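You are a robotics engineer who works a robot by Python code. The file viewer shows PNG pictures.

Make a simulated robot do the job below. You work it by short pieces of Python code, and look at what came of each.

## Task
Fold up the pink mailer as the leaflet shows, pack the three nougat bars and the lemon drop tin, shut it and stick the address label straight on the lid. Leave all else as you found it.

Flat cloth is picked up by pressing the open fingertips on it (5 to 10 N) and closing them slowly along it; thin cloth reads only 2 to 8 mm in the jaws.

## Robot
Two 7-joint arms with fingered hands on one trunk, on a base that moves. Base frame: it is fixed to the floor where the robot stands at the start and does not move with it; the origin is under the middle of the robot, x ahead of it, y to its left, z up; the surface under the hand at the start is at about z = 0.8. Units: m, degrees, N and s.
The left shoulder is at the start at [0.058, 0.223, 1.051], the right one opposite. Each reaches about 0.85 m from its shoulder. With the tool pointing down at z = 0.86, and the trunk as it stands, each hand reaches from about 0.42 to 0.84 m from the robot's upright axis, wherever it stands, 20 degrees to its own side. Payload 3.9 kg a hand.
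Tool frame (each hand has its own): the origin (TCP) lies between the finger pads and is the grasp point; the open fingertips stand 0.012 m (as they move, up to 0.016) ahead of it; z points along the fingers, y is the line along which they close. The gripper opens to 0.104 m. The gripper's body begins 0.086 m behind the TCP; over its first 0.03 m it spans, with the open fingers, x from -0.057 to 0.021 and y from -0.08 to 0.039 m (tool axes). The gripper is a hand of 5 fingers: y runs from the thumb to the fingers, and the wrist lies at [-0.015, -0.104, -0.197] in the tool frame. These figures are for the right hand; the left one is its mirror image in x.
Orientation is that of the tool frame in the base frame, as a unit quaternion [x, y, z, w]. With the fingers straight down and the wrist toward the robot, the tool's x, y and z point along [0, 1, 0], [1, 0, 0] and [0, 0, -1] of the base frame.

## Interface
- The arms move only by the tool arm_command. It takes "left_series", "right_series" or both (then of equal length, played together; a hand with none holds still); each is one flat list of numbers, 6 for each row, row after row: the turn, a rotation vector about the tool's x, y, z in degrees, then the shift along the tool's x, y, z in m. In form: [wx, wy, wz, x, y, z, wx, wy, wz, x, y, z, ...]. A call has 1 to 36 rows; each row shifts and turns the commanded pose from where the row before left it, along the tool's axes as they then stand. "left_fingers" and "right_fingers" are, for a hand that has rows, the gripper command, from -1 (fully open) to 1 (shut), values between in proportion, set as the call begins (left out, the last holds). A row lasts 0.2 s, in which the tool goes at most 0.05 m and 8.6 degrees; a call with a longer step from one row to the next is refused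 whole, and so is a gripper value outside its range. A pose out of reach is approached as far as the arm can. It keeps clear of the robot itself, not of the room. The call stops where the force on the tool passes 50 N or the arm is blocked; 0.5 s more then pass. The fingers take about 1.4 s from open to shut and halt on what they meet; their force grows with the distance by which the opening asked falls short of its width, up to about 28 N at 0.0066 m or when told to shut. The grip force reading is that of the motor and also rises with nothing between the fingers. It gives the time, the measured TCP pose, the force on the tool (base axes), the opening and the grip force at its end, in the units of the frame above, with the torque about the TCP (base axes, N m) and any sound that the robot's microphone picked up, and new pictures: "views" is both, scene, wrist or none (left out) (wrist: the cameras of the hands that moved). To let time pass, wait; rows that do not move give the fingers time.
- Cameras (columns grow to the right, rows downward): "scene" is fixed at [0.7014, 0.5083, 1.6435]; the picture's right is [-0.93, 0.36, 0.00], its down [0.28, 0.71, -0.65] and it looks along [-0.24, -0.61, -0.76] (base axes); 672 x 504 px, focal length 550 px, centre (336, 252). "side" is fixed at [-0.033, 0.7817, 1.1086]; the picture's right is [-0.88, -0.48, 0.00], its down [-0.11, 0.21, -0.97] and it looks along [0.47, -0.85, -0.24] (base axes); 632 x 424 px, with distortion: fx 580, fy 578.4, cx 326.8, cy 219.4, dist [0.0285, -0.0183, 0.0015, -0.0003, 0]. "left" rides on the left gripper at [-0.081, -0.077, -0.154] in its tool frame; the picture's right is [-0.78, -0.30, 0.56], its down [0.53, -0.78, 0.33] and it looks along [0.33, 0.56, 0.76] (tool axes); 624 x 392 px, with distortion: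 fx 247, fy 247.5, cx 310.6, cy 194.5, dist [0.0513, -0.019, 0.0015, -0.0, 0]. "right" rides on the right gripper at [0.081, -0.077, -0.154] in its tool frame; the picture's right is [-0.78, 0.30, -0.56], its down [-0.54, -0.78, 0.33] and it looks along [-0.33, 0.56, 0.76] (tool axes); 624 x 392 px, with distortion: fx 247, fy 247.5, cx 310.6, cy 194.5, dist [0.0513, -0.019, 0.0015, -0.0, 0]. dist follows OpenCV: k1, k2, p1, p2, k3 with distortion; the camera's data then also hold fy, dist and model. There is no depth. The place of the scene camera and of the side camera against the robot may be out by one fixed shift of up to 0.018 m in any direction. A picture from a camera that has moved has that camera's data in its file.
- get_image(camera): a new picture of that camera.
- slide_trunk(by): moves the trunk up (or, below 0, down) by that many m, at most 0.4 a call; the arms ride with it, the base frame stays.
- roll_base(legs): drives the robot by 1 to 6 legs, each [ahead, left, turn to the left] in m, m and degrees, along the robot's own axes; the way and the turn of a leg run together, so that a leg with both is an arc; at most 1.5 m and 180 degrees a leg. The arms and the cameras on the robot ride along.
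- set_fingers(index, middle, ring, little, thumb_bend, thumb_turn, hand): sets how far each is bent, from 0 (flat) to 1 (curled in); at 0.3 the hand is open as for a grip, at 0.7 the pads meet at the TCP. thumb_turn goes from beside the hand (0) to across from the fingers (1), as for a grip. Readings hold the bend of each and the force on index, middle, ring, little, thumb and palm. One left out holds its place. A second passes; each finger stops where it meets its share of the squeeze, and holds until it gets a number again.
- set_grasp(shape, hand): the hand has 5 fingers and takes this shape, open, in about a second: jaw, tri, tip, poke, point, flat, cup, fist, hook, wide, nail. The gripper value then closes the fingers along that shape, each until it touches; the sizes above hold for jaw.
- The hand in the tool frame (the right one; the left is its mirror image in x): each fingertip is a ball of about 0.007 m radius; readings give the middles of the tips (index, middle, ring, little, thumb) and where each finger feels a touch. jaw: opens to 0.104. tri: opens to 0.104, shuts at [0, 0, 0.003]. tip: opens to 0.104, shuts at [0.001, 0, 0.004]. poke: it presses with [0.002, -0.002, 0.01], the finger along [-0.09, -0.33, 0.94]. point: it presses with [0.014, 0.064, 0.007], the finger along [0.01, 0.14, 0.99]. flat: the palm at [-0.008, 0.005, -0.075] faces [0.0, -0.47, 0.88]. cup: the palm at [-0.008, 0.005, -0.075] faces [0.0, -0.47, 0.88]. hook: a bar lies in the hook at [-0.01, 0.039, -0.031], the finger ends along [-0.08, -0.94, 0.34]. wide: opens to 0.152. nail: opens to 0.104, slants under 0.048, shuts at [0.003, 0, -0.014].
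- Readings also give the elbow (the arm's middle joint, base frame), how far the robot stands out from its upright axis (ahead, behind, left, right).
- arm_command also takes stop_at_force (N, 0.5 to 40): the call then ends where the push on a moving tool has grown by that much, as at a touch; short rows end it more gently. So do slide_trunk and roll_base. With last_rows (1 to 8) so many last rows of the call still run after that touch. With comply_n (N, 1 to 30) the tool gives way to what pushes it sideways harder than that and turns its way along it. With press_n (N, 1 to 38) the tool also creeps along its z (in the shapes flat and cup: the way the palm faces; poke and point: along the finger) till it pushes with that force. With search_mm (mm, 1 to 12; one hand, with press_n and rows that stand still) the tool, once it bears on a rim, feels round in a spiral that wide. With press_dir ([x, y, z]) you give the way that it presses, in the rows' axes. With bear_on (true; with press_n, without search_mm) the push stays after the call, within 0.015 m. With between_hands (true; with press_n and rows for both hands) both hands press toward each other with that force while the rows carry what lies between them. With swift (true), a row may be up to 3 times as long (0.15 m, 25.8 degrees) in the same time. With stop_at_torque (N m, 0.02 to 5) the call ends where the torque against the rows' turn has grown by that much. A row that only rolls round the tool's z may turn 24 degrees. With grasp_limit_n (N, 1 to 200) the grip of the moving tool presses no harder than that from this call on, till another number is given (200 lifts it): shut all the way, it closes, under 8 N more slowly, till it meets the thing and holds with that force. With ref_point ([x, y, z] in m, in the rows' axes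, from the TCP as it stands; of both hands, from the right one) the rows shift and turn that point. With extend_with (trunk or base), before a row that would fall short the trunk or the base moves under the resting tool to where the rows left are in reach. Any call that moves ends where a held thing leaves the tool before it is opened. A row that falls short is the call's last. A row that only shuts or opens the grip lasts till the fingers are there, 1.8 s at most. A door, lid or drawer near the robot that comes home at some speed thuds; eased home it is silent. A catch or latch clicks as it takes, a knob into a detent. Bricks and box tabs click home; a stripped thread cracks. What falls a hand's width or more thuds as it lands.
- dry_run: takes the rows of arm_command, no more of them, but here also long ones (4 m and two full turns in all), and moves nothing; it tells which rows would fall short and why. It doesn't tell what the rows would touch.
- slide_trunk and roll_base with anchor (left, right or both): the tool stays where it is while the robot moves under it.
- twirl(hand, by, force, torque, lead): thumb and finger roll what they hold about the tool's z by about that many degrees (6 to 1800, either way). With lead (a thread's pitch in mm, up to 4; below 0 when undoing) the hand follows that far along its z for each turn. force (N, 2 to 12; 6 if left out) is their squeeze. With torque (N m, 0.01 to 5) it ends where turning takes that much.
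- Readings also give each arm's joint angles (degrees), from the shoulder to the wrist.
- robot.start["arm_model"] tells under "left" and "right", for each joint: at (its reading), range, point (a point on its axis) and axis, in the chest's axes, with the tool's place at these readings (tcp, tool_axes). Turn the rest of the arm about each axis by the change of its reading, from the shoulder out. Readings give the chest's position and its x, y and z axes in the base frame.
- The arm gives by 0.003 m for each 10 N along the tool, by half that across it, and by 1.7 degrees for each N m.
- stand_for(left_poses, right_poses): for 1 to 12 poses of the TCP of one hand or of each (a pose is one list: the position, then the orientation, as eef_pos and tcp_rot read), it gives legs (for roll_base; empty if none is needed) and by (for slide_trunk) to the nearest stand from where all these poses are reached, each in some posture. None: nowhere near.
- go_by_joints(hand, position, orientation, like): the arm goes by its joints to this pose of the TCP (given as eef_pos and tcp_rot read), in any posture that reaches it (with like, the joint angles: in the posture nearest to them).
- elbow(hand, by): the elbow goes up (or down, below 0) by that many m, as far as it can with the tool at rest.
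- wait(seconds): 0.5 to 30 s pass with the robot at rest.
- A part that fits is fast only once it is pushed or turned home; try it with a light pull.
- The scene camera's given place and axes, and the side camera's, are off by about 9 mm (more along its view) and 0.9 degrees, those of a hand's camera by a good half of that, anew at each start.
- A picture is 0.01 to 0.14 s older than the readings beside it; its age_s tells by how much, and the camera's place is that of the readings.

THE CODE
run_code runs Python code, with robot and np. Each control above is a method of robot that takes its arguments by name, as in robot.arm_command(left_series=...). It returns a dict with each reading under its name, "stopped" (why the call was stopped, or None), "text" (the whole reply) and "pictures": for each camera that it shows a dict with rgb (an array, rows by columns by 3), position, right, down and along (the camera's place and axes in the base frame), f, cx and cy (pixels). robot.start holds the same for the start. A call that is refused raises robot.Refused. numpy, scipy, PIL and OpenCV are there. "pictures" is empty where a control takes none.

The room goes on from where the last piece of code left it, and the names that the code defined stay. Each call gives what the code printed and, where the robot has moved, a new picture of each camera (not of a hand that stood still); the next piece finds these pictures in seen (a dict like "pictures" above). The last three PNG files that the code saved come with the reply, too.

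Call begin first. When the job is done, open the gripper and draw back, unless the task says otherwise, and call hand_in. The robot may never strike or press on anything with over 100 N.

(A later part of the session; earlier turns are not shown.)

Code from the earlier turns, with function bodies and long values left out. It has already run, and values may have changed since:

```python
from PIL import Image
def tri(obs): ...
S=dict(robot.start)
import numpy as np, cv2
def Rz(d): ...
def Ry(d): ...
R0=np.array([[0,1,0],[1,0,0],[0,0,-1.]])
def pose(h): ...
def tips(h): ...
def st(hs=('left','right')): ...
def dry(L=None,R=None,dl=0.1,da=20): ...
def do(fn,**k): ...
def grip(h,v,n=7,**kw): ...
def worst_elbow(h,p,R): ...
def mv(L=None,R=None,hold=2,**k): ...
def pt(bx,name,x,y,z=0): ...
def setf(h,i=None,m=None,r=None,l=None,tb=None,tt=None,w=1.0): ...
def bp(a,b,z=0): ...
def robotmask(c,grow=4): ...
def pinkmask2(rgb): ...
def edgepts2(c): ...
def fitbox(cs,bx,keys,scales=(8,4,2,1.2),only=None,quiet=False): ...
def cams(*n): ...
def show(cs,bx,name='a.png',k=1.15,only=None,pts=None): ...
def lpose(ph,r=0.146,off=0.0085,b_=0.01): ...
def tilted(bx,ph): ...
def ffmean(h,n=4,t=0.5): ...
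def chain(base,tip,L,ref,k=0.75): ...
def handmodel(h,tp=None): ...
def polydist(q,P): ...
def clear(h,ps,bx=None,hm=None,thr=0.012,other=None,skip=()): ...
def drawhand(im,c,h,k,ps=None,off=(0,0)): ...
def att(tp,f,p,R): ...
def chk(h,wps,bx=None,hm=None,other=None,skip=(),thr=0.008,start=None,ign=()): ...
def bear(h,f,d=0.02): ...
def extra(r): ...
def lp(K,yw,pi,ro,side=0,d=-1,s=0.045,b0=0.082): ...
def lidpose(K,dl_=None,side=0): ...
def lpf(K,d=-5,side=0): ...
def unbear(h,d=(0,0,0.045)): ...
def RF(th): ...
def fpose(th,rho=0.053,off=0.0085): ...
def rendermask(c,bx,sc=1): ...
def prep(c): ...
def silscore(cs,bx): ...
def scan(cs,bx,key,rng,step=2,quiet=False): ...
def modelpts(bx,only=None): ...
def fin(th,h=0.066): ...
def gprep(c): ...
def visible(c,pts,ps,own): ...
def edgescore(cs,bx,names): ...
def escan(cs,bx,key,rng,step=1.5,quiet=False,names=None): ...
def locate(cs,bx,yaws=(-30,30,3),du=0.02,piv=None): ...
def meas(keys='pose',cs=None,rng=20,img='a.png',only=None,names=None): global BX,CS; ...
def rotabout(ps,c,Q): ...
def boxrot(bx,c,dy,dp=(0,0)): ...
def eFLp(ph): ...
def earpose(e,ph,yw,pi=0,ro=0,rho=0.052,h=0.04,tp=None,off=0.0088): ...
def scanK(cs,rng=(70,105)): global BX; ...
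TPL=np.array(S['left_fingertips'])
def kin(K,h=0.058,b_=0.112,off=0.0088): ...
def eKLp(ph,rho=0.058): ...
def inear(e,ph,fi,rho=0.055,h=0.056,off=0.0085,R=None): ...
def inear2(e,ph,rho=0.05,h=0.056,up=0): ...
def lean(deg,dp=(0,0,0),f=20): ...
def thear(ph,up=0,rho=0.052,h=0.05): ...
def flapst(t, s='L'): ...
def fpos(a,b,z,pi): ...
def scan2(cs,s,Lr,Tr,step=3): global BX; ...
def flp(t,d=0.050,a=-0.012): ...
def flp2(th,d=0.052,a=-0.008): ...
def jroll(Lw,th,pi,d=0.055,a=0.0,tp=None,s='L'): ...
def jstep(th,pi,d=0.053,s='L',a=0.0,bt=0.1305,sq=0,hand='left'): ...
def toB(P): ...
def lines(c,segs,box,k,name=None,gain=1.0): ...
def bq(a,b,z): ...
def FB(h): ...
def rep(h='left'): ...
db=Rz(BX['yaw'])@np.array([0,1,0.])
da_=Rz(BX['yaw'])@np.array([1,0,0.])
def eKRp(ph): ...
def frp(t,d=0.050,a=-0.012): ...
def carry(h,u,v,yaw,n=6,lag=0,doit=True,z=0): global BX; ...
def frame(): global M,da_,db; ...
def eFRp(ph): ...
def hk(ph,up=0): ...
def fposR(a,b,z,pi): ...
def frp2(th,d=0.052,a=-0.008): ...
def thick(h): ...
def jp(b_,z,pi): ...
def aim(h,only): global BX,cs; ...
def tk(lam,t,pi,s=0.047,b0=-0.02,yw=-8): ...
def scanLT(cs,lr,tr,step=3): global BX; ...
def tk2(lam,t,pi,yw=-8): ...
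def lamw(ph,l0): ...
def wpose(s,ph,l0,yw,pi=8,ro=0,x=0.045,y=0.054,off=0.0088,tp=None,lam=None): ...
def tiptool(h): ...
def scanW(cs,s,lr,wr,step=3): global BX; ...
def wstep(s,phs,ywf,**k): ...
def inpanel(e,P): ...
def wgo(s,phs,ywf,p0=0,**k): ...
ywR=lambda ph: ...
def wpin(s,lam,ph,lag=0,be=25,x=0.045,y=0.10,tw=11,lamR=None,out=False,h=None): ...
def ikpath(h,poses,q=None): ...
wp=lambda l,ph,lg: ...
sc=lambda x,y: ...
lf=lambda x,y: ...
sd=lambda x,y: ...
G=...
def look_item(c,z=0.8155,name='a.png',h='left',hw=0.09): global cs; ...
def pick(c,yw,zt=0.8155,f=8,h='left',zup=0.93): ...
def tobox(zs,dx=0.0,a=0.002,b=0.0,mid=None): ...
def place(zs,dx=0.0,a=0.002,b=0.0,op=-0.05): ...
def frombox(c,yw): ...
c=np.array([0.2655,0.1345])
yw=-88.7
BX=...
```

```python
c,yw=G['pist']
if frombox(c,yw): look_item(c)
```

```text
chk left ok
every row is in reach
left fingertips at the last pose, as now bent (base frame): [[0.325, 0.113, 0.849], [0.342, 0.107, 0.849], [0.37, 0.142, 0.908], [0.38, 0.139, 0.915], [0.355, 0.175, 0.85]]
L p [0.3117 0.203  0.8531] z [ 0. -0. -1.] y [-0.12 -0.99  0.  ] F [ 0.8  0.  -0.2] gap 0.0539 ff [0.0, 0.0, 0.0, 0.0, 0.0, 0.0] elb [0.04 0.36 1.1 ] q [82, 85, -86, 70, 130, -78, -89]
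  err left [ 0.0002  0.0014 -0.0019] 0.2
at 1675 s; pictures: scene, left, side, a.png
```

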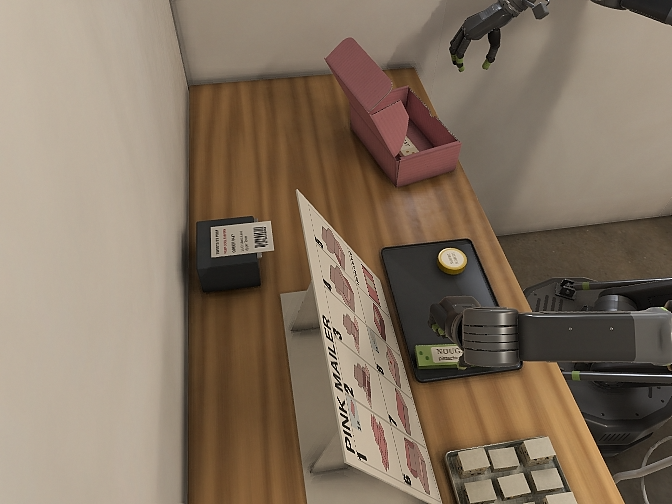

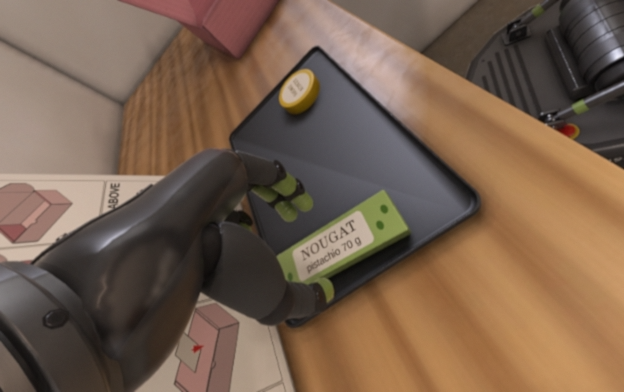

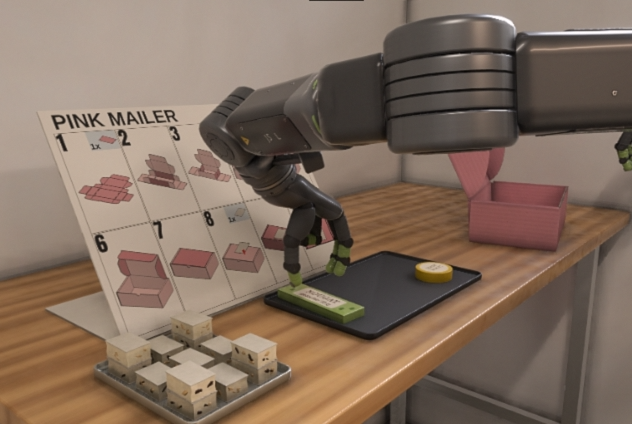

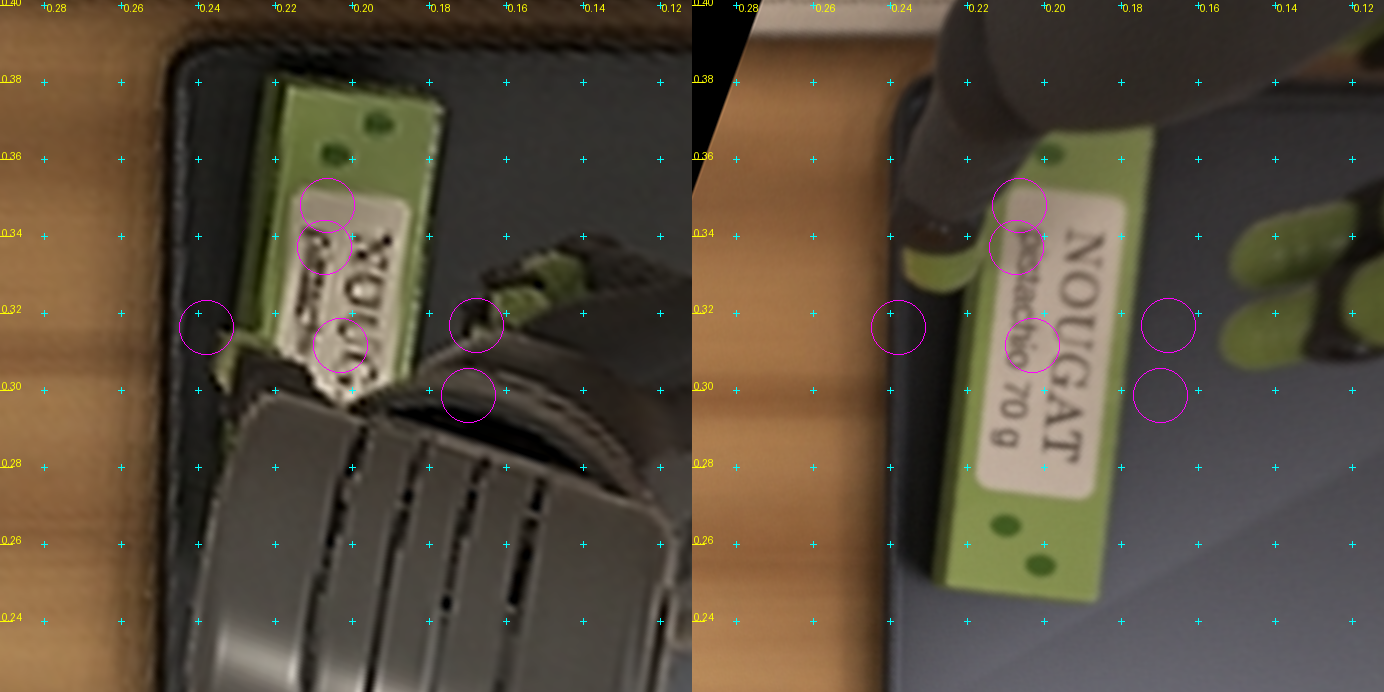

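```python
c=np.array([0.311,0.1972]);yw=-96.5
if pick(c,yw):
    look_item(c,z=pose('left')[0][2]-0.0012,name='b.png')
    gap=S['left_finger_gap'];print(gap,np.round(tiptool('left'),4))
    if 0.030<gap<0.042 and tobox(0.025,mid=-45):
        cs=cams();BX=fitbox(cs,BX,['u','v','yaw','lid']);frame();st()
        tt=tiptool('left');yo=(tt[0,1]+tt[1,1])/4+tt[4,1]/2;print('yo',yo)
        place(0.0245,a=0.001-yo)
        look_item(bp(0,0)[:2],z=0.839,name='a.png',hw=0.09)
```

```text
STOPPED stopped in row 14 (left hand): the force on the tool changed by as much as was asked; the commanded pose now lies on the row's line, as far along as the tool got
touch [0.3114 0.1979 0.8215] [0.0, 0.0, 0.0, 0.0, 0.0, 0.0]
HIGH
at 1680 s; pictures: scene, left, side
```

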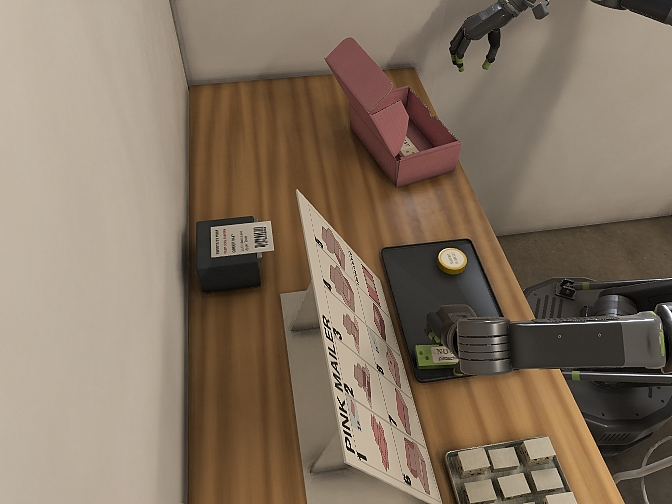

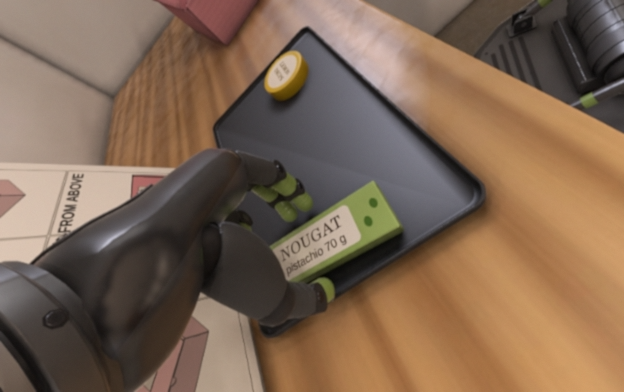

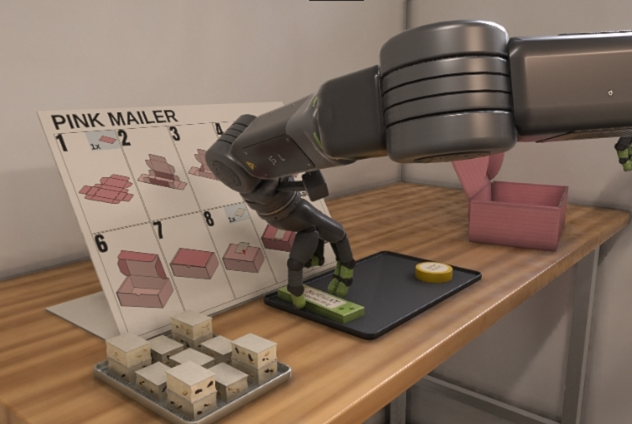

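```python
look_item(c,z=0.812,name='a.png',hw=0.09)
im=Image.fromarray(cs[3]['rgb']).crop((255,260,385,340)).resize((1040,640),Image.LANCZOS);im.save('b.png');print(np.round(tips('left'),4),S['left_touch'])
```

```text
[[0.2986 0.1645 0.8172]
 [0.3167 0.1627 0.8173]
 [0.337  0.202  0.876 ]
 [0.3478 0.2015 0.8842]
 [0.3158 0.2339 0.8182]] [[-0.0087, 0.0195, 0.0035], [0.0084, 0.0193, 0.0036], None, None, [0.0001, -0.0211, 0.0037]]
at 1680 s; pictures: a.png, b.png
```

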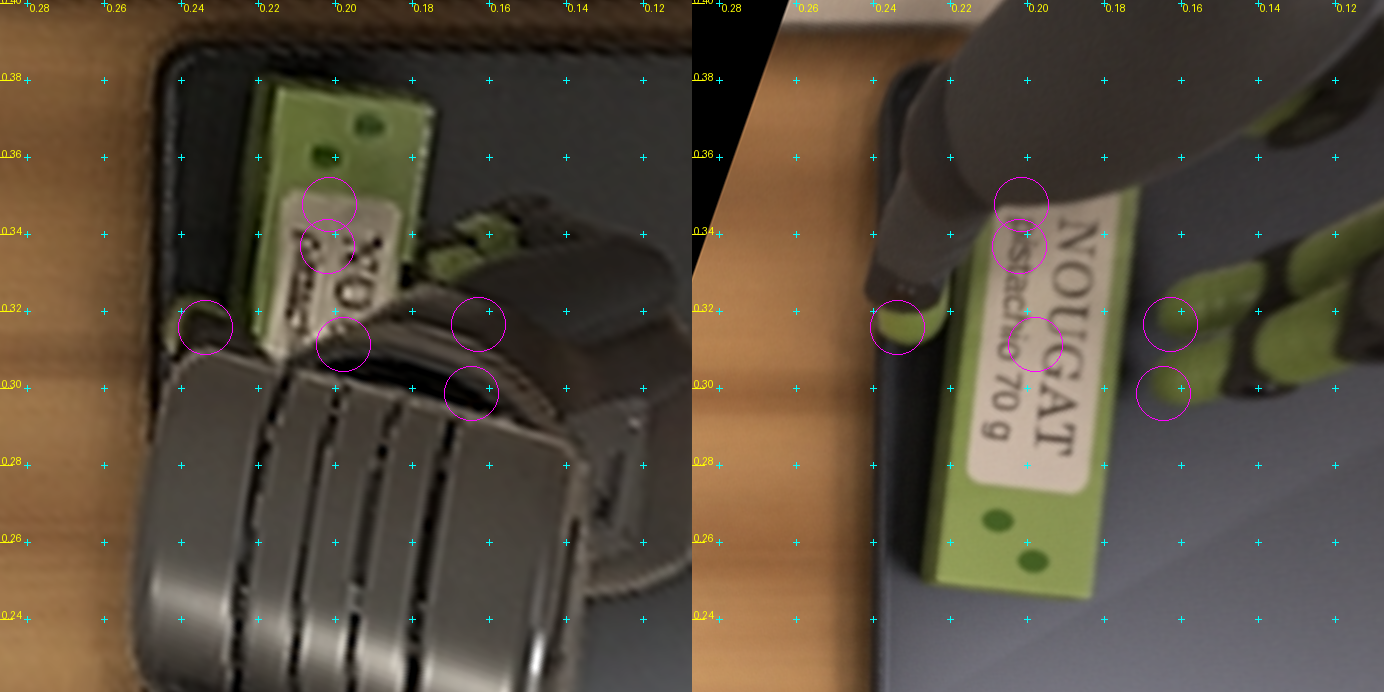

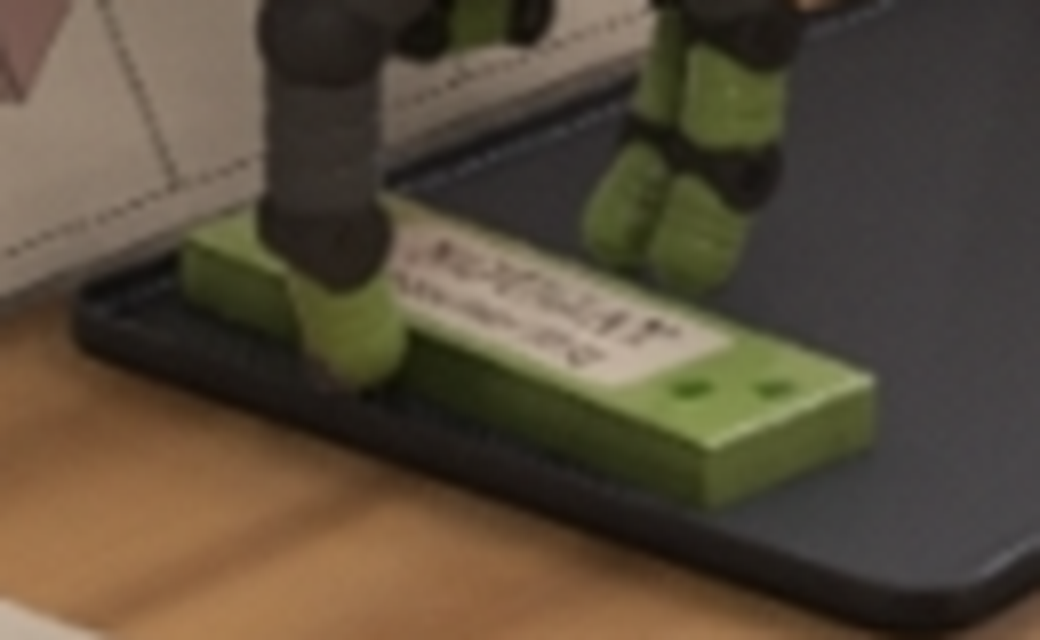

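```python
c=np.array([0.308,0.1935]);yw=-96.5
if pick(c,yw):
    look_item(c,z=pose('left')[0][2]-0.0012,name='b.png')
    gap=S['left_finger_gap'];print(gap,np.round(tiptool('left'),4))
    if 0.030<gap<0.042 and tobox(0.025,mid=-45,dx=0.004):
        cs=cams();BX=fitbox(cs,BX,['u','v','yaw','lid']);frame();st()
        tt=tiptool('left');yo=(tt[0,1]+tt[1,1])/4+tt[4,1]/2;print('yo',yo)
        place(0.0245,a=0.001-yo,dx=0.004)
        look_item(bp(0,0)[:2],z=0.839,name='a.png',hw=0.09)
```

```text
STOPPED stopped in row 18 (left hand): the force on the tool changed by as much as was asked; the commanded pose now lies on the row's line, as far along as the tool got
touch [0.3085 0.1921 0.8158] [0.0, 0.1, 0.1, 0.1, 0.4, 0.0]
L p [0.3073 0.1938 0.8168] z [ 0. -0. -1.] y [-0.11 -0.99  0.  ] F [1.6 0.1 1. ] gap 0.0358 ff [3.3, 3.7, 0.0, 0.0, 7.0, 0.0] elb [0.05 0.36 1.09] q [77, 85, -86, 71, 132, -72, -91]
R p [ 0.0688 -0.4818  0.9404] z [-0.01 -0.   -1.  ] y [ 1.   -0.09 -0.01] F [-0.  -0.9 -1.1] gap 0.0438 ff [0.1, 0.0, 0.0, 0.0, 0.0, 0.1] elb [-0.31 -0.59  1.06] q [81, 47, -65, 106, 66, -74, 29]
L p [0.3084 0.193  0.8343] z [ 0.01  0.   -1.  ] y [-0.11 -0.99 -0.  ] F [ 0.  -0.6 -1.2] gap 0.0357 ff [3.5, 3.5, 0.0, 0.0, 6.9, 0.0] elb [0.04 0.37 1.09] q [79, 86, -85, 72, 130, -74, -89]
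R p [ 0.0688 -0.4818  0.9404] z [-0.01 -0.   -1.  ] y [ 1.   -0.09 -0.01] F [ 0.1  0.3 -0.4] gap 0.0438 ff [0.0, 0.0, 0.0, 0.1, 0.0, 0.0] elb [-0.31 -0.59  1.06] q [81, 47, -65, 106, 66, -74, 29]
0.0357 [[-0.0098  0.0233  0.004 ]
 [ 0.0078  0.0236  0.004 ]
 [ 0.0254 -0.004  -0.0656]
 [ 0.0372 -0.0057 -0.0695]
 [ 0.0003 -0.0272  0.0029]]
chk left ok
every row is in reach
left fingertips at the last pose, as now bent (base frame): [[0.215, -0.424, 0.832], [0.214, -0.407, 0.832], [0.184, -0.392, 0.901], [0.182, -0.38, 0.906], [0.163, -0.418, 0.833]]
L p [ 0.2638 -0.3746  0.9193] z [-0.    0.01 -1.  ] y [0.97 0.24 0.  ] F [ 0.2  0.1 -0.3] gap 0.0354 ff [3.9, 3.3, 0.0, 0.1, 7.1, 0.0] elb [ 0.11 -0.09  1.12] q [100, -1, -95, 52, 59, -94, 97]
  err left [-0.0013  0.0013 -0.0022] 0.5
fit {'u': 0.2638, 'v': -0.3735, 'yaw': 13.8, 'lid': -22.3} inl [344, 737, 1294, 297] / [519, 850, 1669, 958] med 0.59
L p [ 0.2638 -0.3746  0.9193] z [-0.    0.01 -1.  ] y [0.97 0.24 0.  ] F [ 0.2  0.1 -0.3] gap 0.0354 ff [3.9, 3.3, 0.0, 0.1, 7.1, 0.0] elb [ 0.11 -0.09  1.12] q [100, -1, -95, 52, 59, -94, 97]
R p [ 0.0682 -0.4837  0.9387] z [-0.01 -0.   -1.  ] y [ 1.   -0.09 -0.01] F [ 0.2 -0.1 -0.7] gap 0.0438 ff [0.0, 0.1, 0.1, 0.1, 0.0, 0.0] elb [-0.31 -0.59  1.06] q [82, 48, -65, 106, 66, -74, 30]
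yo -0.001724999999999994
STOPPED stopped in row 10 (left hand): the force on the tool changed by as much as was asked; the commanded pose now lies on the row's line, as far along as the tool got
down at [[ 0.0022 -0.0043  0.0398]] [0.5 0.2 1.3]
at 1716 s; pictures: scene, left, side, b.png, a.png
```

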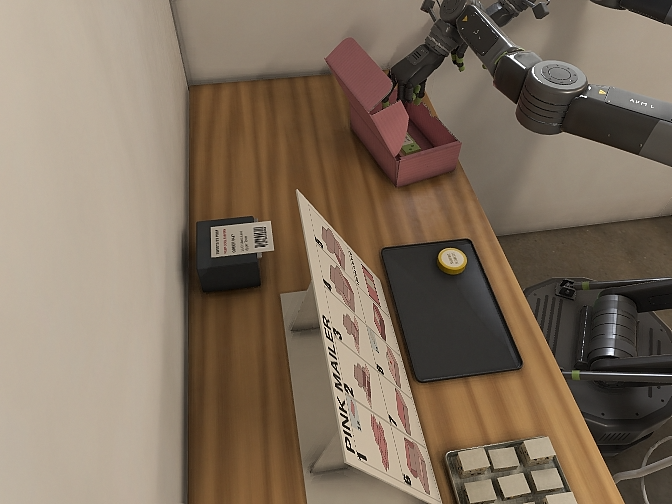

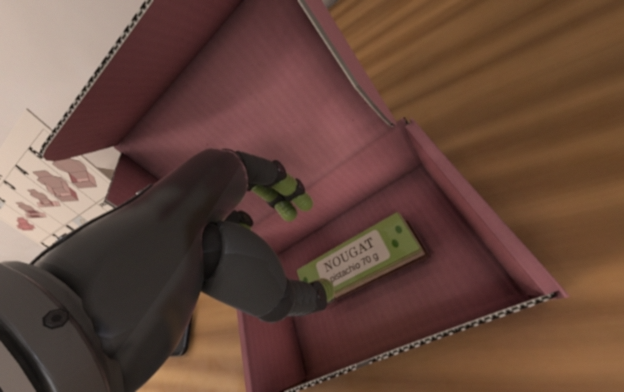

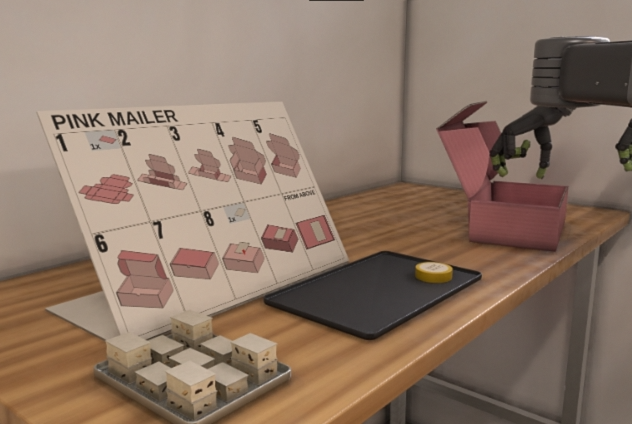

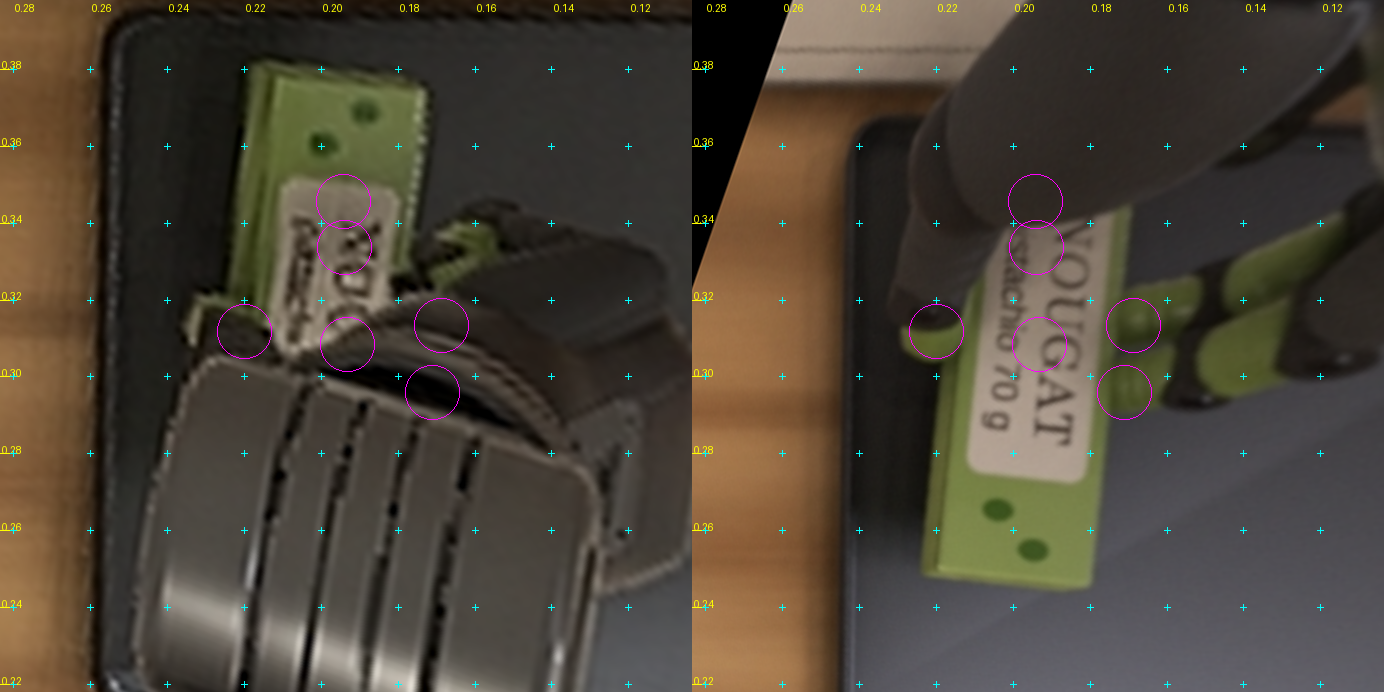

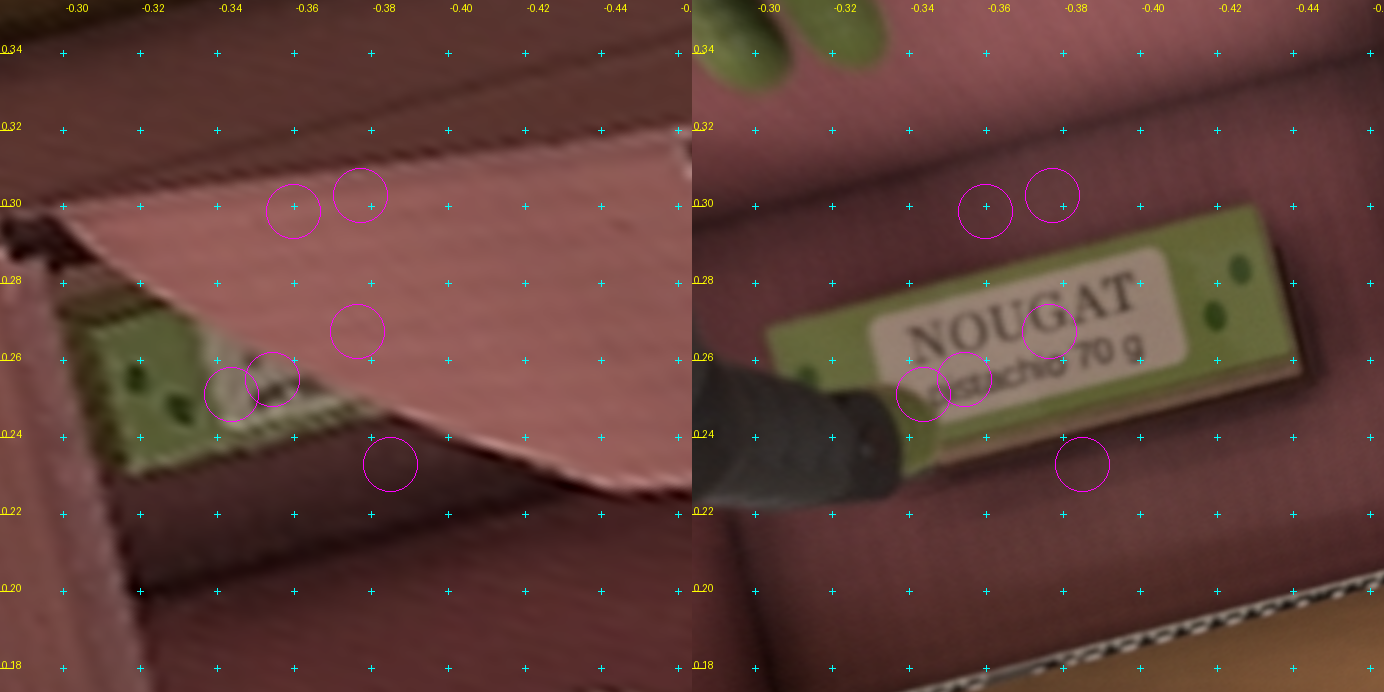

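```python
c,yw=G['tin'];yw=-10
Rb=Rz(BX['yaw'])@R0
W=[(bp(-0.04,0.0,0.13),Rb),(bp(-0.055,0.12,0.13),Rz(BX['yaw']-8)@R0),(np.array([0.24,-0.07,0.93]),Rz(yw/2)@R0),(np.r_[c,0.90],Rz(yw)@R0),(np.r_[c,0.85],Rz(yw)@R0)]
ok=chk('left',W,BX,other=pose('right'),thr=0.008);r=dry(L=W)
if ok and 'fall short' not in r['text']:
    mv(L=W,dl=0.02,da=6);grip('left',-0.35,n=3)
    print(clear('left',(bp(0.002,0,0.053),Rb),BX,thr=0.02))
    look_item(c,z=0.819)
```

```text
chk left ok
every row is in reach
left fingertips at the last pose, as now bent (base frame): [[0.274, -0.069, 0.848], [0.281, -0.052, 0.848], [0.248, -0.023, 0.907], [0.251, -0.013, 0.914], [0.213, -0.037, 0.848]]
L p [ 0.2499 -0.0041  0.8513] z [-0. -0. -1.] y [ 0.98 -0.17 -0.  ] F [-0.3  0.4  0.5] gap 0.0548 ff [0.0, 0.0, 0.0, 0.1, 0.0, 0.0] elb [0.09 0.32 1.1 ] q [94, 75, -100, 126, 46, -72, 81]
[(15, 'middleM', 'K'), (15, 'middleM', 'lid'), (16, 'middleD', 'K'), (16, 'thumbP', 'F'), (17, 'middleP', 'K'), (17, 'middleP', 'lid'), (17, 'thumbD', 'F')]
at 1723 s; pictures: scene, left, side, a.png
```

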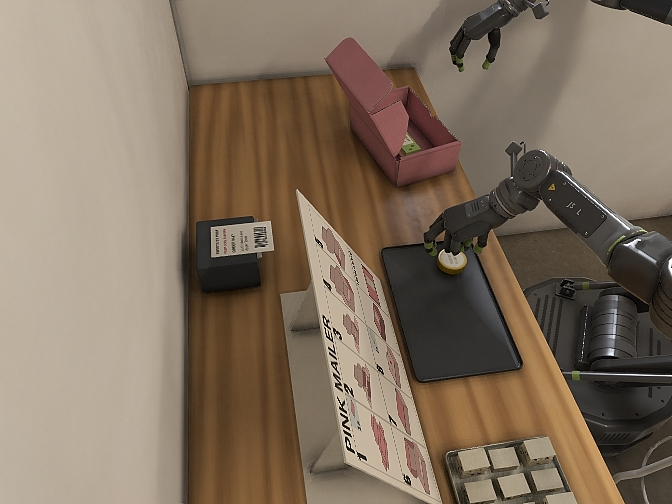

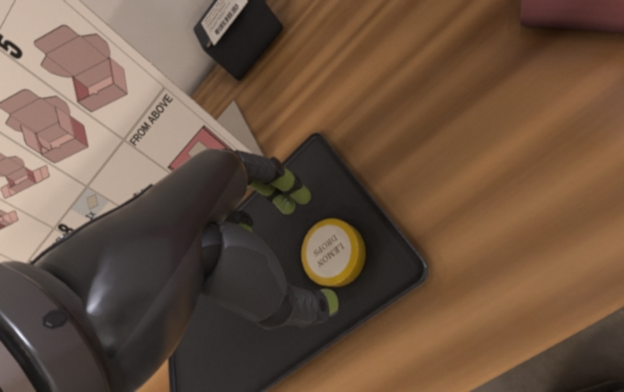

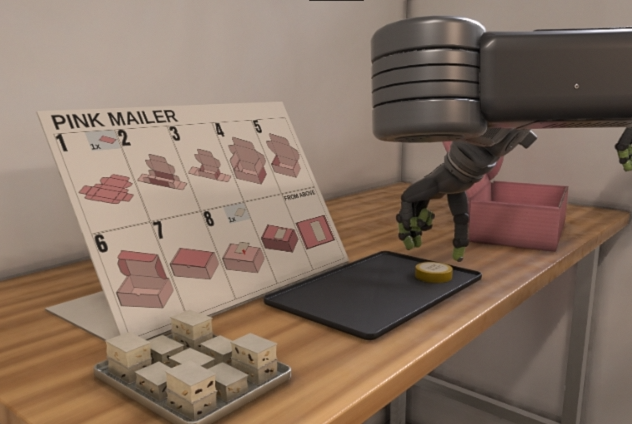

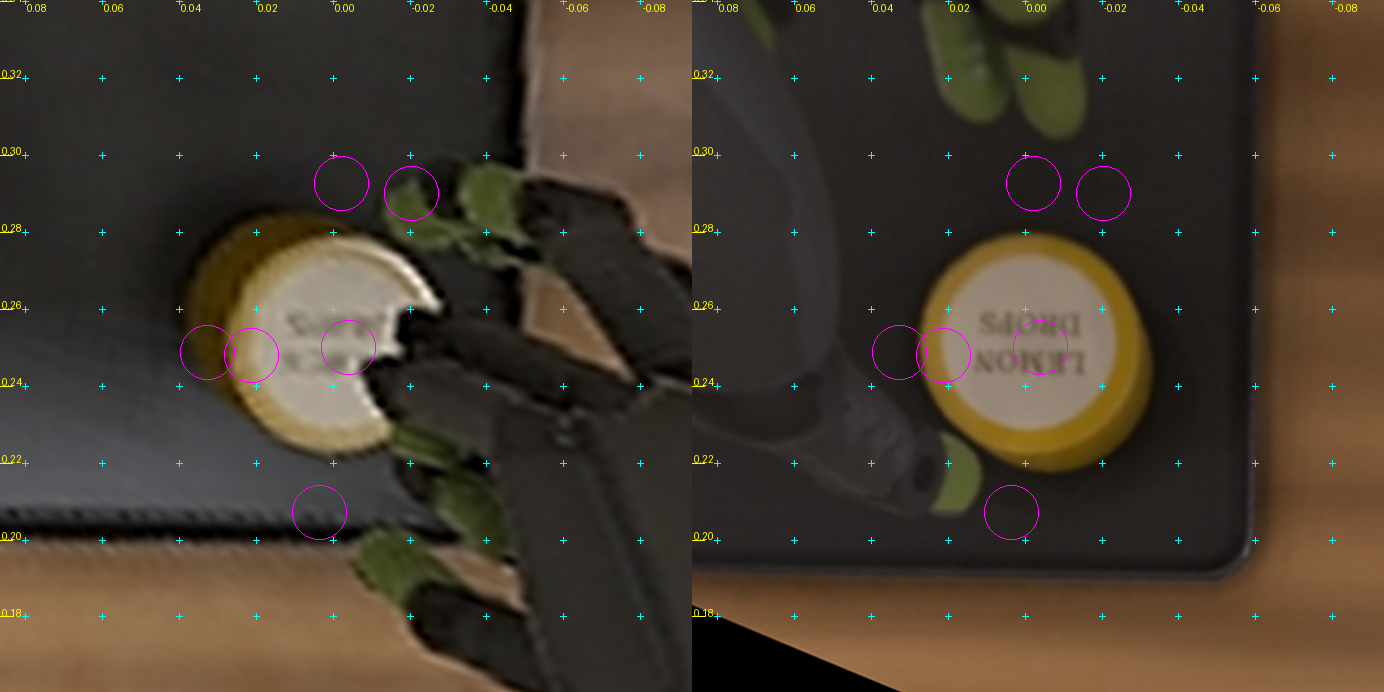

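```python
c=np.array([0.2518,-0.0018]);yw=-10
if pick(c,yw):
    gap=S['left_finger_gap'];print(gap,np.round(tiptool('left'),4))
    if 0.044<gap<0.06 and tobox(0.038):
        cs=cams();BX=fitbox(cs,BX,['u','v','yaw','lid']);frame();st()
        tt=tiptool('left');yo=(tt[0,1]+tt[1,1])/4+tt[4,1]/2;print('yo',yo)
        place(0.0365,a=0.001-yo,op=-0.35)
        look_item(bp(0,0)[:2],z=0.8015+0.055,name='a.png',hw=0.09)
```

```text
STOPPED stopped in row 18 (left hand): the force on the tool changed by as much as was asked; the commanded pose now lies on the row's line, as far along as the tool got
touch [ 0.2525 -0.0013  0.8158] [0.0, 1.0, 0.0, 0.1, 0.2, 0.0]
L p [ 0.2515 -0.0014  0.8183] z [-0. -0. -1.] y [ 0.99 -0.17 -0.  ] F [ 0.2 -0.6  0.8] gap 0.0476 ff [4.2, 3.3, 0.0, 0.0, 7.7, 0.0] elb [0.09 0.32 1.09] q [90, 74, -102, 124, 41, -68, 84]
R p [ 0.0692 -0.4835  0.938 ] z [-0.01 -0.   -1.  ] y [ 1.   -0.09 -0.01] F [-0.  -0.5 -0.3] gap 0.0438 ff [0.0, 0.0, 0.1, 0.1, 0.0, 0.1] elb [-0.31 -0.59  1.06] q [82, 47, -65, 106, 66, -74, 29]
L p [ 0.2511 -0.0027  0.8343] z [-0. -0. -1.] y [ 0.98 -0.17 -0.  ] F [ 0.   0.4 -1.1] gap 0.0475 ff [4.1, 3.2, 0.1, 0.1, 7.6, 0.0] elb [0.09 0.32 1.1 ] q [91, 75, -100, 125, 43, -70, 82]
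R p [ 0.0691 -0.4836  0.9381] z [-0.01 -0.   -1.  ] y [ 1.   -0.09 -0.01] F [-0.2  0.2  0.6] gap 0.0438 ff [0.1, 0.0, 0.0, 0.1, 0.0, 0.0] elb [-0.31 -0.59  1.06] q [82, 47, -65, 106, 66, -74, 29]
0.0475 [[-0.0089  0.0309  0.0039]
 [ 0.0086  0.0297  0.004 ]
 [ 0.0251 -0.005  -0.0662]
 [ 0.0366 -0.0055 -0.0707]
 [ 0.0007 -0.0331  0.0031]]
chk left ok
every row is in reach
left fingertips at the last pose, as now bent (base frame): [[0.225, -0.423, 0.844], [0.223, -0.405, 0.844], [0.187, -0.391, 0.914], [0.186, -0.379, 0.919], [0.161, -0.417, 0.845]]
L p [ 0.2631 -0.3753  0.9209] z [ 0.01  0.   -1.  ] y [0.97 0.23 0.01] F [-0.2  0.4 -0.8] gap 0.0475 ff [4.6, 3.5, 0.0, 0.0, 8.1, 0.1] elb [ 0.11 -0.09  1.13] q [100, -1, -95, 52, 59, -93, 97]
  err left [-0.0027 -0.0023 -0.0006] 0.6
fit {'u': 0.263, 'v': -0.3723, 'yaw': 14.0, 'lid': -22.6} inl [375, 764, 1228, 300] / [552, 811, 1536, 958] med 0.47
L p [ 0.2631 -0.3753  0.9209] z [ 0.01  0.   -1.  ] y [0.97 0.23 0.01] F [-0.2  0.4 -0.8] gap 0.0475 ff [4.6, 3.5, 0.0, 0.0, 8.1, 0.1] elb [ 0.11 -0.09  1.13] q [100, -1, -95, 52, 59, -93, 97]
R p [ 0.0678 -0.4837  0.9389] z [-0.01 -0.   -1.  ] y [ 1.   -0.09 -0.01] F [-0.5  0.9 -0.5] gap 0.0438 ff [0.1, 0.1, 0.0, 0.0, 0.1, 0.0] elb [-0.31 -0.59  1.06] q [82, 48, -65, 106, 66, -74, 30]
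yo -0.0013999999999999933
STOPPED stopped in row 11 (left hand): the force on the tool changed by as much as was asked; the commanded pose now lies on the row's line, as far along as the tool got
down at [[ 0.0027 -0.0018  0.0523]] [-0.1  0.2  1.4]
at 1754 s; pictures: scene, left, side, a.png
```

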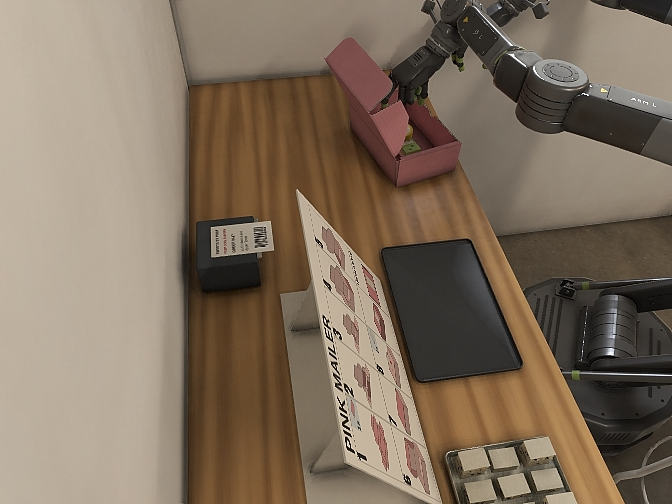

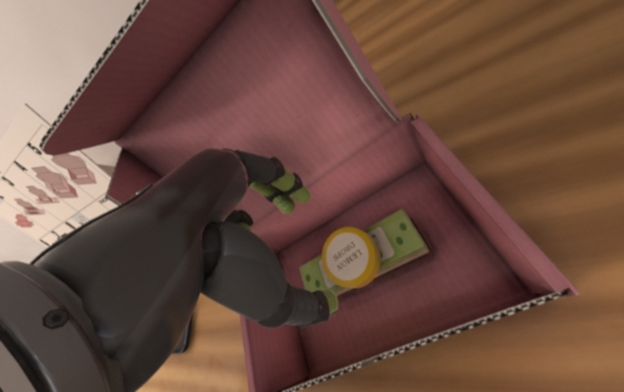

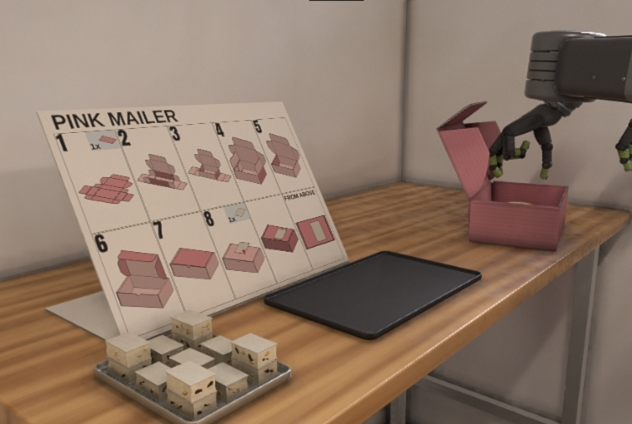

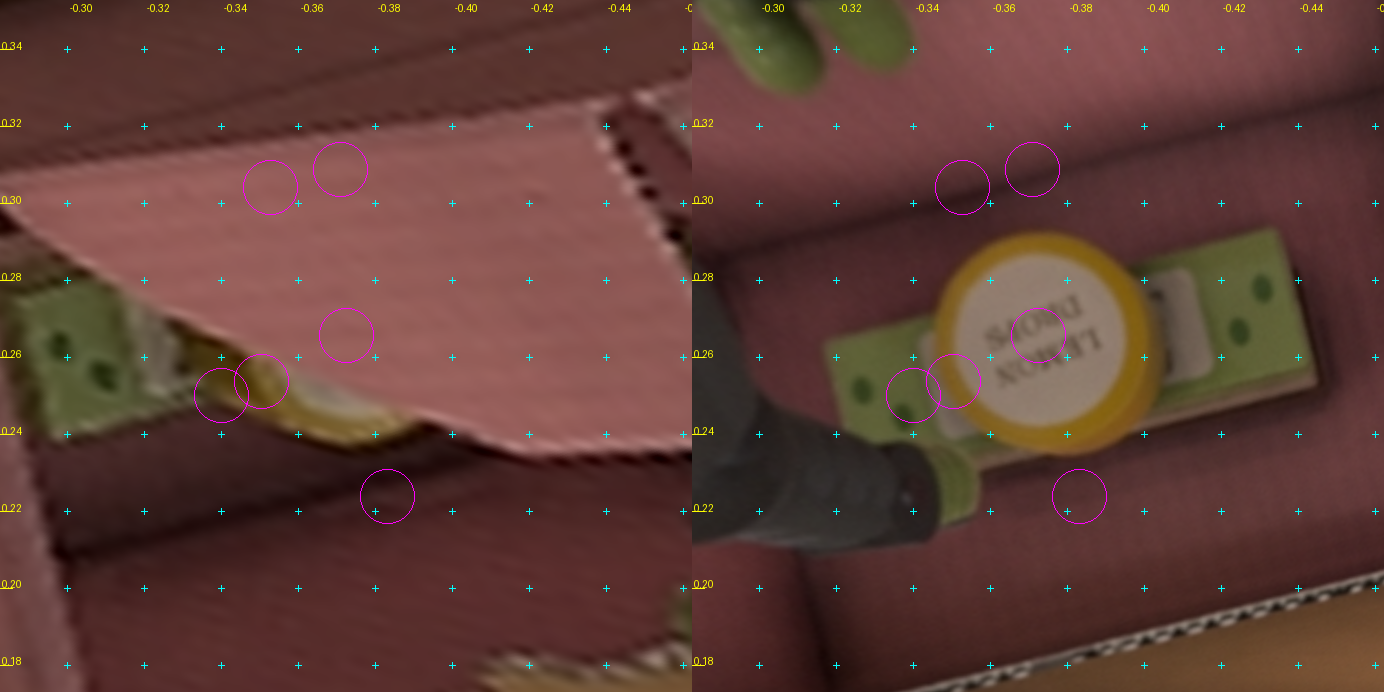

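```python
cs=cams();BX=fitbox(cs,BX,['u','v','yaw','lid','K','tuck','wL','wR']);frame()
def lidp(lam,yw=-108,pi=None,x=0.128,y=0.05,off=0.0088):
    b_=dict(BX,lid=lam+90-BX['K'])
    pi=np.interp(lam,[-25,20,60],[-25,-20,0]) if pi is None else pi
    return att(TPL,0,pt(b_,'lid',x,y,-off),Rz(BX['yaw']+yw)@Ry(pi)@R0),b_
lam0=BX['lid']+BX['K']-90;print(lam0,toB(pt(BX,'lid',0.1,0.05,0)))
hmL=handmodel('left',TPL)
Rb=Rz(BX['yaw'])@R0
WL=[(bp(-0.04,0.0,0.13),Rb),(bp(-0.055,0.14,0.14),Rz(BX['yaw']-15)@R0),(np.array([0.22,-0.09,0.96]),Rz(-60)@R0)]
pre=lidp(lam0,off=0.03)[0]
WL2=[(pre[0]+0.10*db+[0,0,0.0],pre[1]),pre]
Ps=[lidp(l) for l in (lam0,-10,5,20,35,50,58)]
Rk=Rz(BX['yaw'])@Ry(-55)@R0
blk=(bp(-0.094,0.04,0.058),Rk)
chk('left',WL,BX,other=pose('right'));chk('left',WL2,BX,hm=hmL,start=WL[-1],other=pose('right'))
chk('left',[x[0] for x in Ps],[x[1] for x in Ps],hm=hmL,start=pre,other=blk,ign=('indexD',))
dry(L=WL+WL2+[x[0] for x in Ps]);print(ikpath('left',WL+WL2+[x[0] for x in Ps]))
TC=np.array([[0.006,0.007,0.004],[-0.011,0.007,0.004],[-0.027,0.008,0],[-0.042,0.01,-0.012],[0,-0.008,0.003]]);hmC=handmodel('right',TC)
for l in (20,35,45):print(l,clear('right',blk,lidp(l)[1],hm=hmC,thr=0.025))
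print(ikpath('right',[blk]),worst_elbow('right',*blk))
```

```text
fit {'u': 0.2625, 'v': -0.3721, 'yaw': 14.0, 'lid': -24.9, 'K': 87.4, 'tuck': 79.3, 'wL': 104.4, 'wR': 102.0} inl [364, 653, 1250, 324] / [539, 668, 1587, 995] med 0.4
-27.524915204991444 [[0.12735348 0.05       0.16759709]]
chk left ok
 wp 0 ik 0.0 elb  [(-34, 'wrist', 'leaf2'), (-15, 'cuff', 'leaf2')]
 wp 1 ik 0.001 elb  [(-48, 'wrist', 'leaf2'), (-21, 'cuff', 'leaf2')]
chk left see above
 wp 0 ik 0.0 elb  [(-15, 'wrist', 'leaf2'), (5, 'indexM', 'lid')]
 wp 1 ik 0.0 elb  [(-4, 'wrist', 'leaf2'), (7, 'indexM', 'lid')]
 wp 2 ik 0.0 elb  [(8, 'indexM', 'lid')]
 wp 3 ik 0.0 elb  [(5, 'thumbD', 'lid'), (5, 'thumbD', 'wL')]
 wp 4 ik 0.0 elb  [(4, 'thumbD', 'lid'), (4, 'thumbD', 'wL')]
 wp 5 ik 0.0 elb  [(7, 'thumbD', 'lid'), (7, 'thumbD', 'wL')]
chk left see above
left hand would fall short: row 10 (row 10: the arm is stretched; short by 0.005 m and 0.0 degrees; another posture of the arm reaches the last pose; with extend_with the robot looks for a place from which the rows are in reach)
left fingertips at the last pose, as now bent (base frame): [[0.182, -0.31, 0.925], [0.199, -0.314, 0.925], [0.227, -0.27, 0.983], [0.238, -0.272, 0.99], [0.212, -0.23, 0.924]]
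[([99, -2, -91, 58, 58, -99, 102], np.float64(0.0)), ([101, 26, -90, 107, 59, -103, 106], np.float64(0.0)), ([96, 70, -80, 119, 82, -64, 21], np.float64(0.0)), ([73, 45, -49, 46, 120, -75, -75], np.float64(0.0)), ([88, 21, -52, 7, 116, -78, -87], np.float64(0.001)), ([81, 31, -52, 33, 116, -72, -74], np.float64(0.0)), ([78, 37, -54, 53, 114, -66, -62], np.float64(0.0)), ([77, 41, -56, 65, 112, -62, -53], np.float64(0.0)), ([76, 44, -58, 74, 109, -59, -45], np.float64(0.0)), ([79, 44, -62, 81, 102, -61, -35], np.float64(0.0)), ([82, 43, -66, 85, 96, -65, -26], np.float64(0.0)), ([84, 42, -68, 87, 94, -67, -23], np.float64(0.0))]
20 [(-2, 'middleM', 'F'), (-1, 'middleD', 'F'), (2, 'indexD', 'F'), (2, 'indexM', 'F'), (3, 'ringM', 'F'), (4, 'ringD', 'F'), (11, 'thumbD', 'F')]
35 [(-2, 'middleM', 'F'), (-1, 'middleD', 'F'), (2, 'indexD', 'F'), (2, 'indexM', 'F'), (3, 'ringM', 'F'), (4, 'ringD', 'F'), (11, 'thumbD', 'F')]
45 [(-2, 'middleM', 'F'), (-1, 'middleD', 'F'), (2, 'indexD', 'F'), (2, 'indexM', 'F'), (3, 'ringM', 'F'), (4, 'ringD', 'F'), (11, 'thumbD', 'F')]
[([33, 31, -46, 102, 35, -6, 6], np.float64(0.0))] (np.float64(-0.576), np.float64(0.429))
at 1754 s; pictures: scene, side
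```

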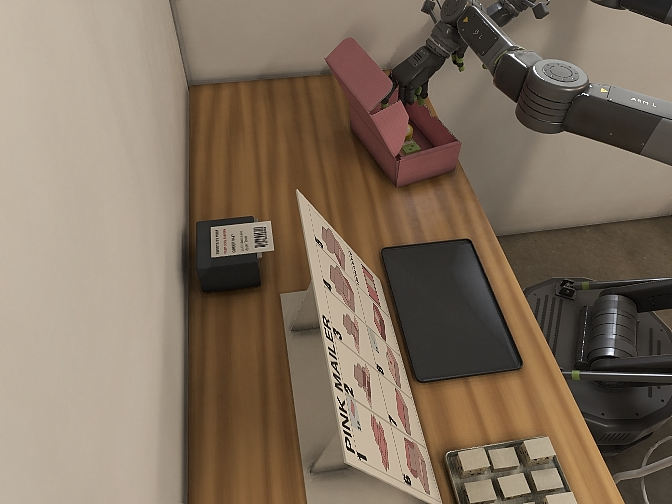

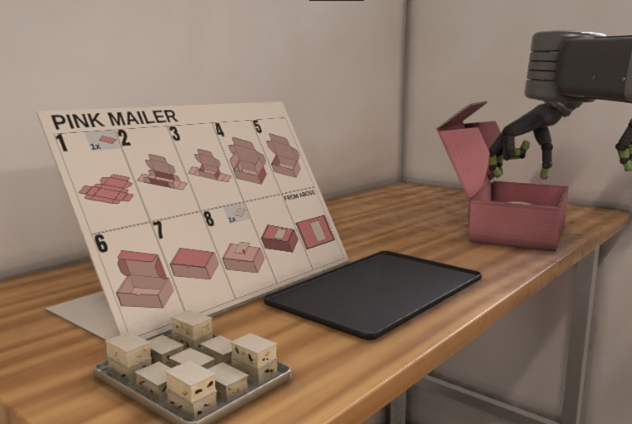

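```python
print(tri([(cs[0],(297,190)),(cs[3],(283,102))]))
LP=lambda l,**k:lidp(l,yw=-95,y=0.083,**k)
pre=LP(lam0,off=0.028)[0]
WL2=[(pre[0]+0.055*db-0.05*da_,pre[1]),(pre[0]+0.055*db,pre[1]),pre]
Ps=[LP(l) for l in (lam0,-10,5,20,35,50,58)]
blk=(bp(-0.098,0.06,0.058),Rk)
o1=chk('left',WL,BX,other=pose('right'));o2=chk('left',WL2,BX,hm=hmL,start=WL[-1],other=pose('right'))
chk('left',[x[0] for x in Ps],[x[1] for x in Ps],hm=hmL,start=pre,other=blk,ign=('indexD',))
r=dry(L=WL+WL2+[x[0] for x in Ps])
if o1 and o2 and 'fall short' not in r['text']:
    mv(L=WL,dl=0.02,da=6)
    do('set_grasp',shape='point',hand='left');setf('left',i=0)
    mv(L=WL2,dl=0.012,da=5)
    grip('right',1,n=7,grasp_limit_n=200)
    WR=[(blk[0]-0.06*da_+[0,0,0.03],Rk),(blk[0]-0.012*da_,Rk)]
    if chk('right',WR,BX,other=pose('left')): mv(R=WR,dl=0.012,da=5)
    cs=cams();BX=fitbox(cs,BX,['u','v','yaw','lid']);frame();show(cs,BX,'a.png');print(inpanel('lid',tips('left')[0]),toB(tips('right')))
```

```text
(array([0.55116756, 0.01680503, 1.06464981]), [0.002675333089127531, 0.002675333089127688])
chk left ok
chk left ok
 wp 0 ik 0.0 elb  [(1, 'indexM', 'lid'), (2, 'indexM', 'wL')]
 wp 1 ik 0.0 elb  [(2, 'indexM', 'lid'), (3, 'indexM', 'wL')]
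 wp 2 ik 0.0 elb  [(3, 'indexM', 'lid'), (4, 'indexM', 'wL')]
 wp 3 ik 0.0 elb  [(4, 'indexM', 'lid'), (6, 'indexM', 'wL')]
 wp 4 ik 0.0 elb  [(6, 'indexM', 'lid')]
chk left see above
every row is in reach
left fingertips at the last pose, as now bent (base frame): [[0.167, -0.275, 0.924], [0.185, -0.275, 0.925], [0.202, -0.226, 0.983], [0.213, -0.225, 0.99], [0.178, -0.19, 0.924]]
L p [ 0.2202 -0.088   0.9614] z [ 0.01  0.   -1.  ] y [ 0.5  -0.87  0.  ] F [-0.4  0.  -0.6] gap 0.0702 ff [0.0, 0.0, 0.0, 0.0, 0.0, 0.1] elb [0.1  0.3  1.12] q [102, 71, -86, 119, 82, -62, 22]
  err left [0.0002 0.002  0.0014] 0.5
left bend [0.14, 1.0, 1.0, 0.99, 0.99, 0.87] [[-0.0101, 0.0788, -0.0093], [0.0082, -0.007, -0.0571], [0.0247, -0.0109, -0.0621], [0.0364, -0.01, -0.0663], [-0.0181, 0.0313, -0.0269]]
L p [ 0.4033 -0.1724  0.9157] z [ 0.06 -0.41 -0.91] y [ 0.14 -0.9   0.42] F [0.  0.4 0.8] gap 0.0503 ff [0.0, 0.0, 0.1, 0.1, 0.0, 0.0] elb [0.15 0.19 1.06] q [81, 49, -74, 62, 129, -47, -60]
chk right ok
R p [ 0.1393 -0.3394  0.8585] z [ 0.79  0.2  -0.57] y [0.56 0.14 0.82] F [ 1.1 -0.3 -0.2] gap 0.0 ff [0.0, 0.0, 0.1, 0.0, 0.0, 0.1] elb [-0.36 -0.49  0.86] q [32, 34, -49, 107, 0, -7, 42]
  err right [-0.002   0.0011 -0.001 ] 0.3
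fit {'u': 0.2606, 'v': -0.3733, 'yaw': 14.4, 'lid': -25.4} inl [267, 657, 784, 229] / [445, 882, 862, 915] med 0.38
[ 0.1266  0.0834 -0.0315] [[-0.10628897  0.07025127  0.05543766]
 [-0.10352059  0.05433122  0.05804112]
 [-0.10769438  0.0353424   0.05962041]
 [-0.11576546  0.02034818  0.06748494]
 [-0.10698053  0.06214021  0.05953062]]
at 1776 s; pictures: scene, right, left, side, a.png
```

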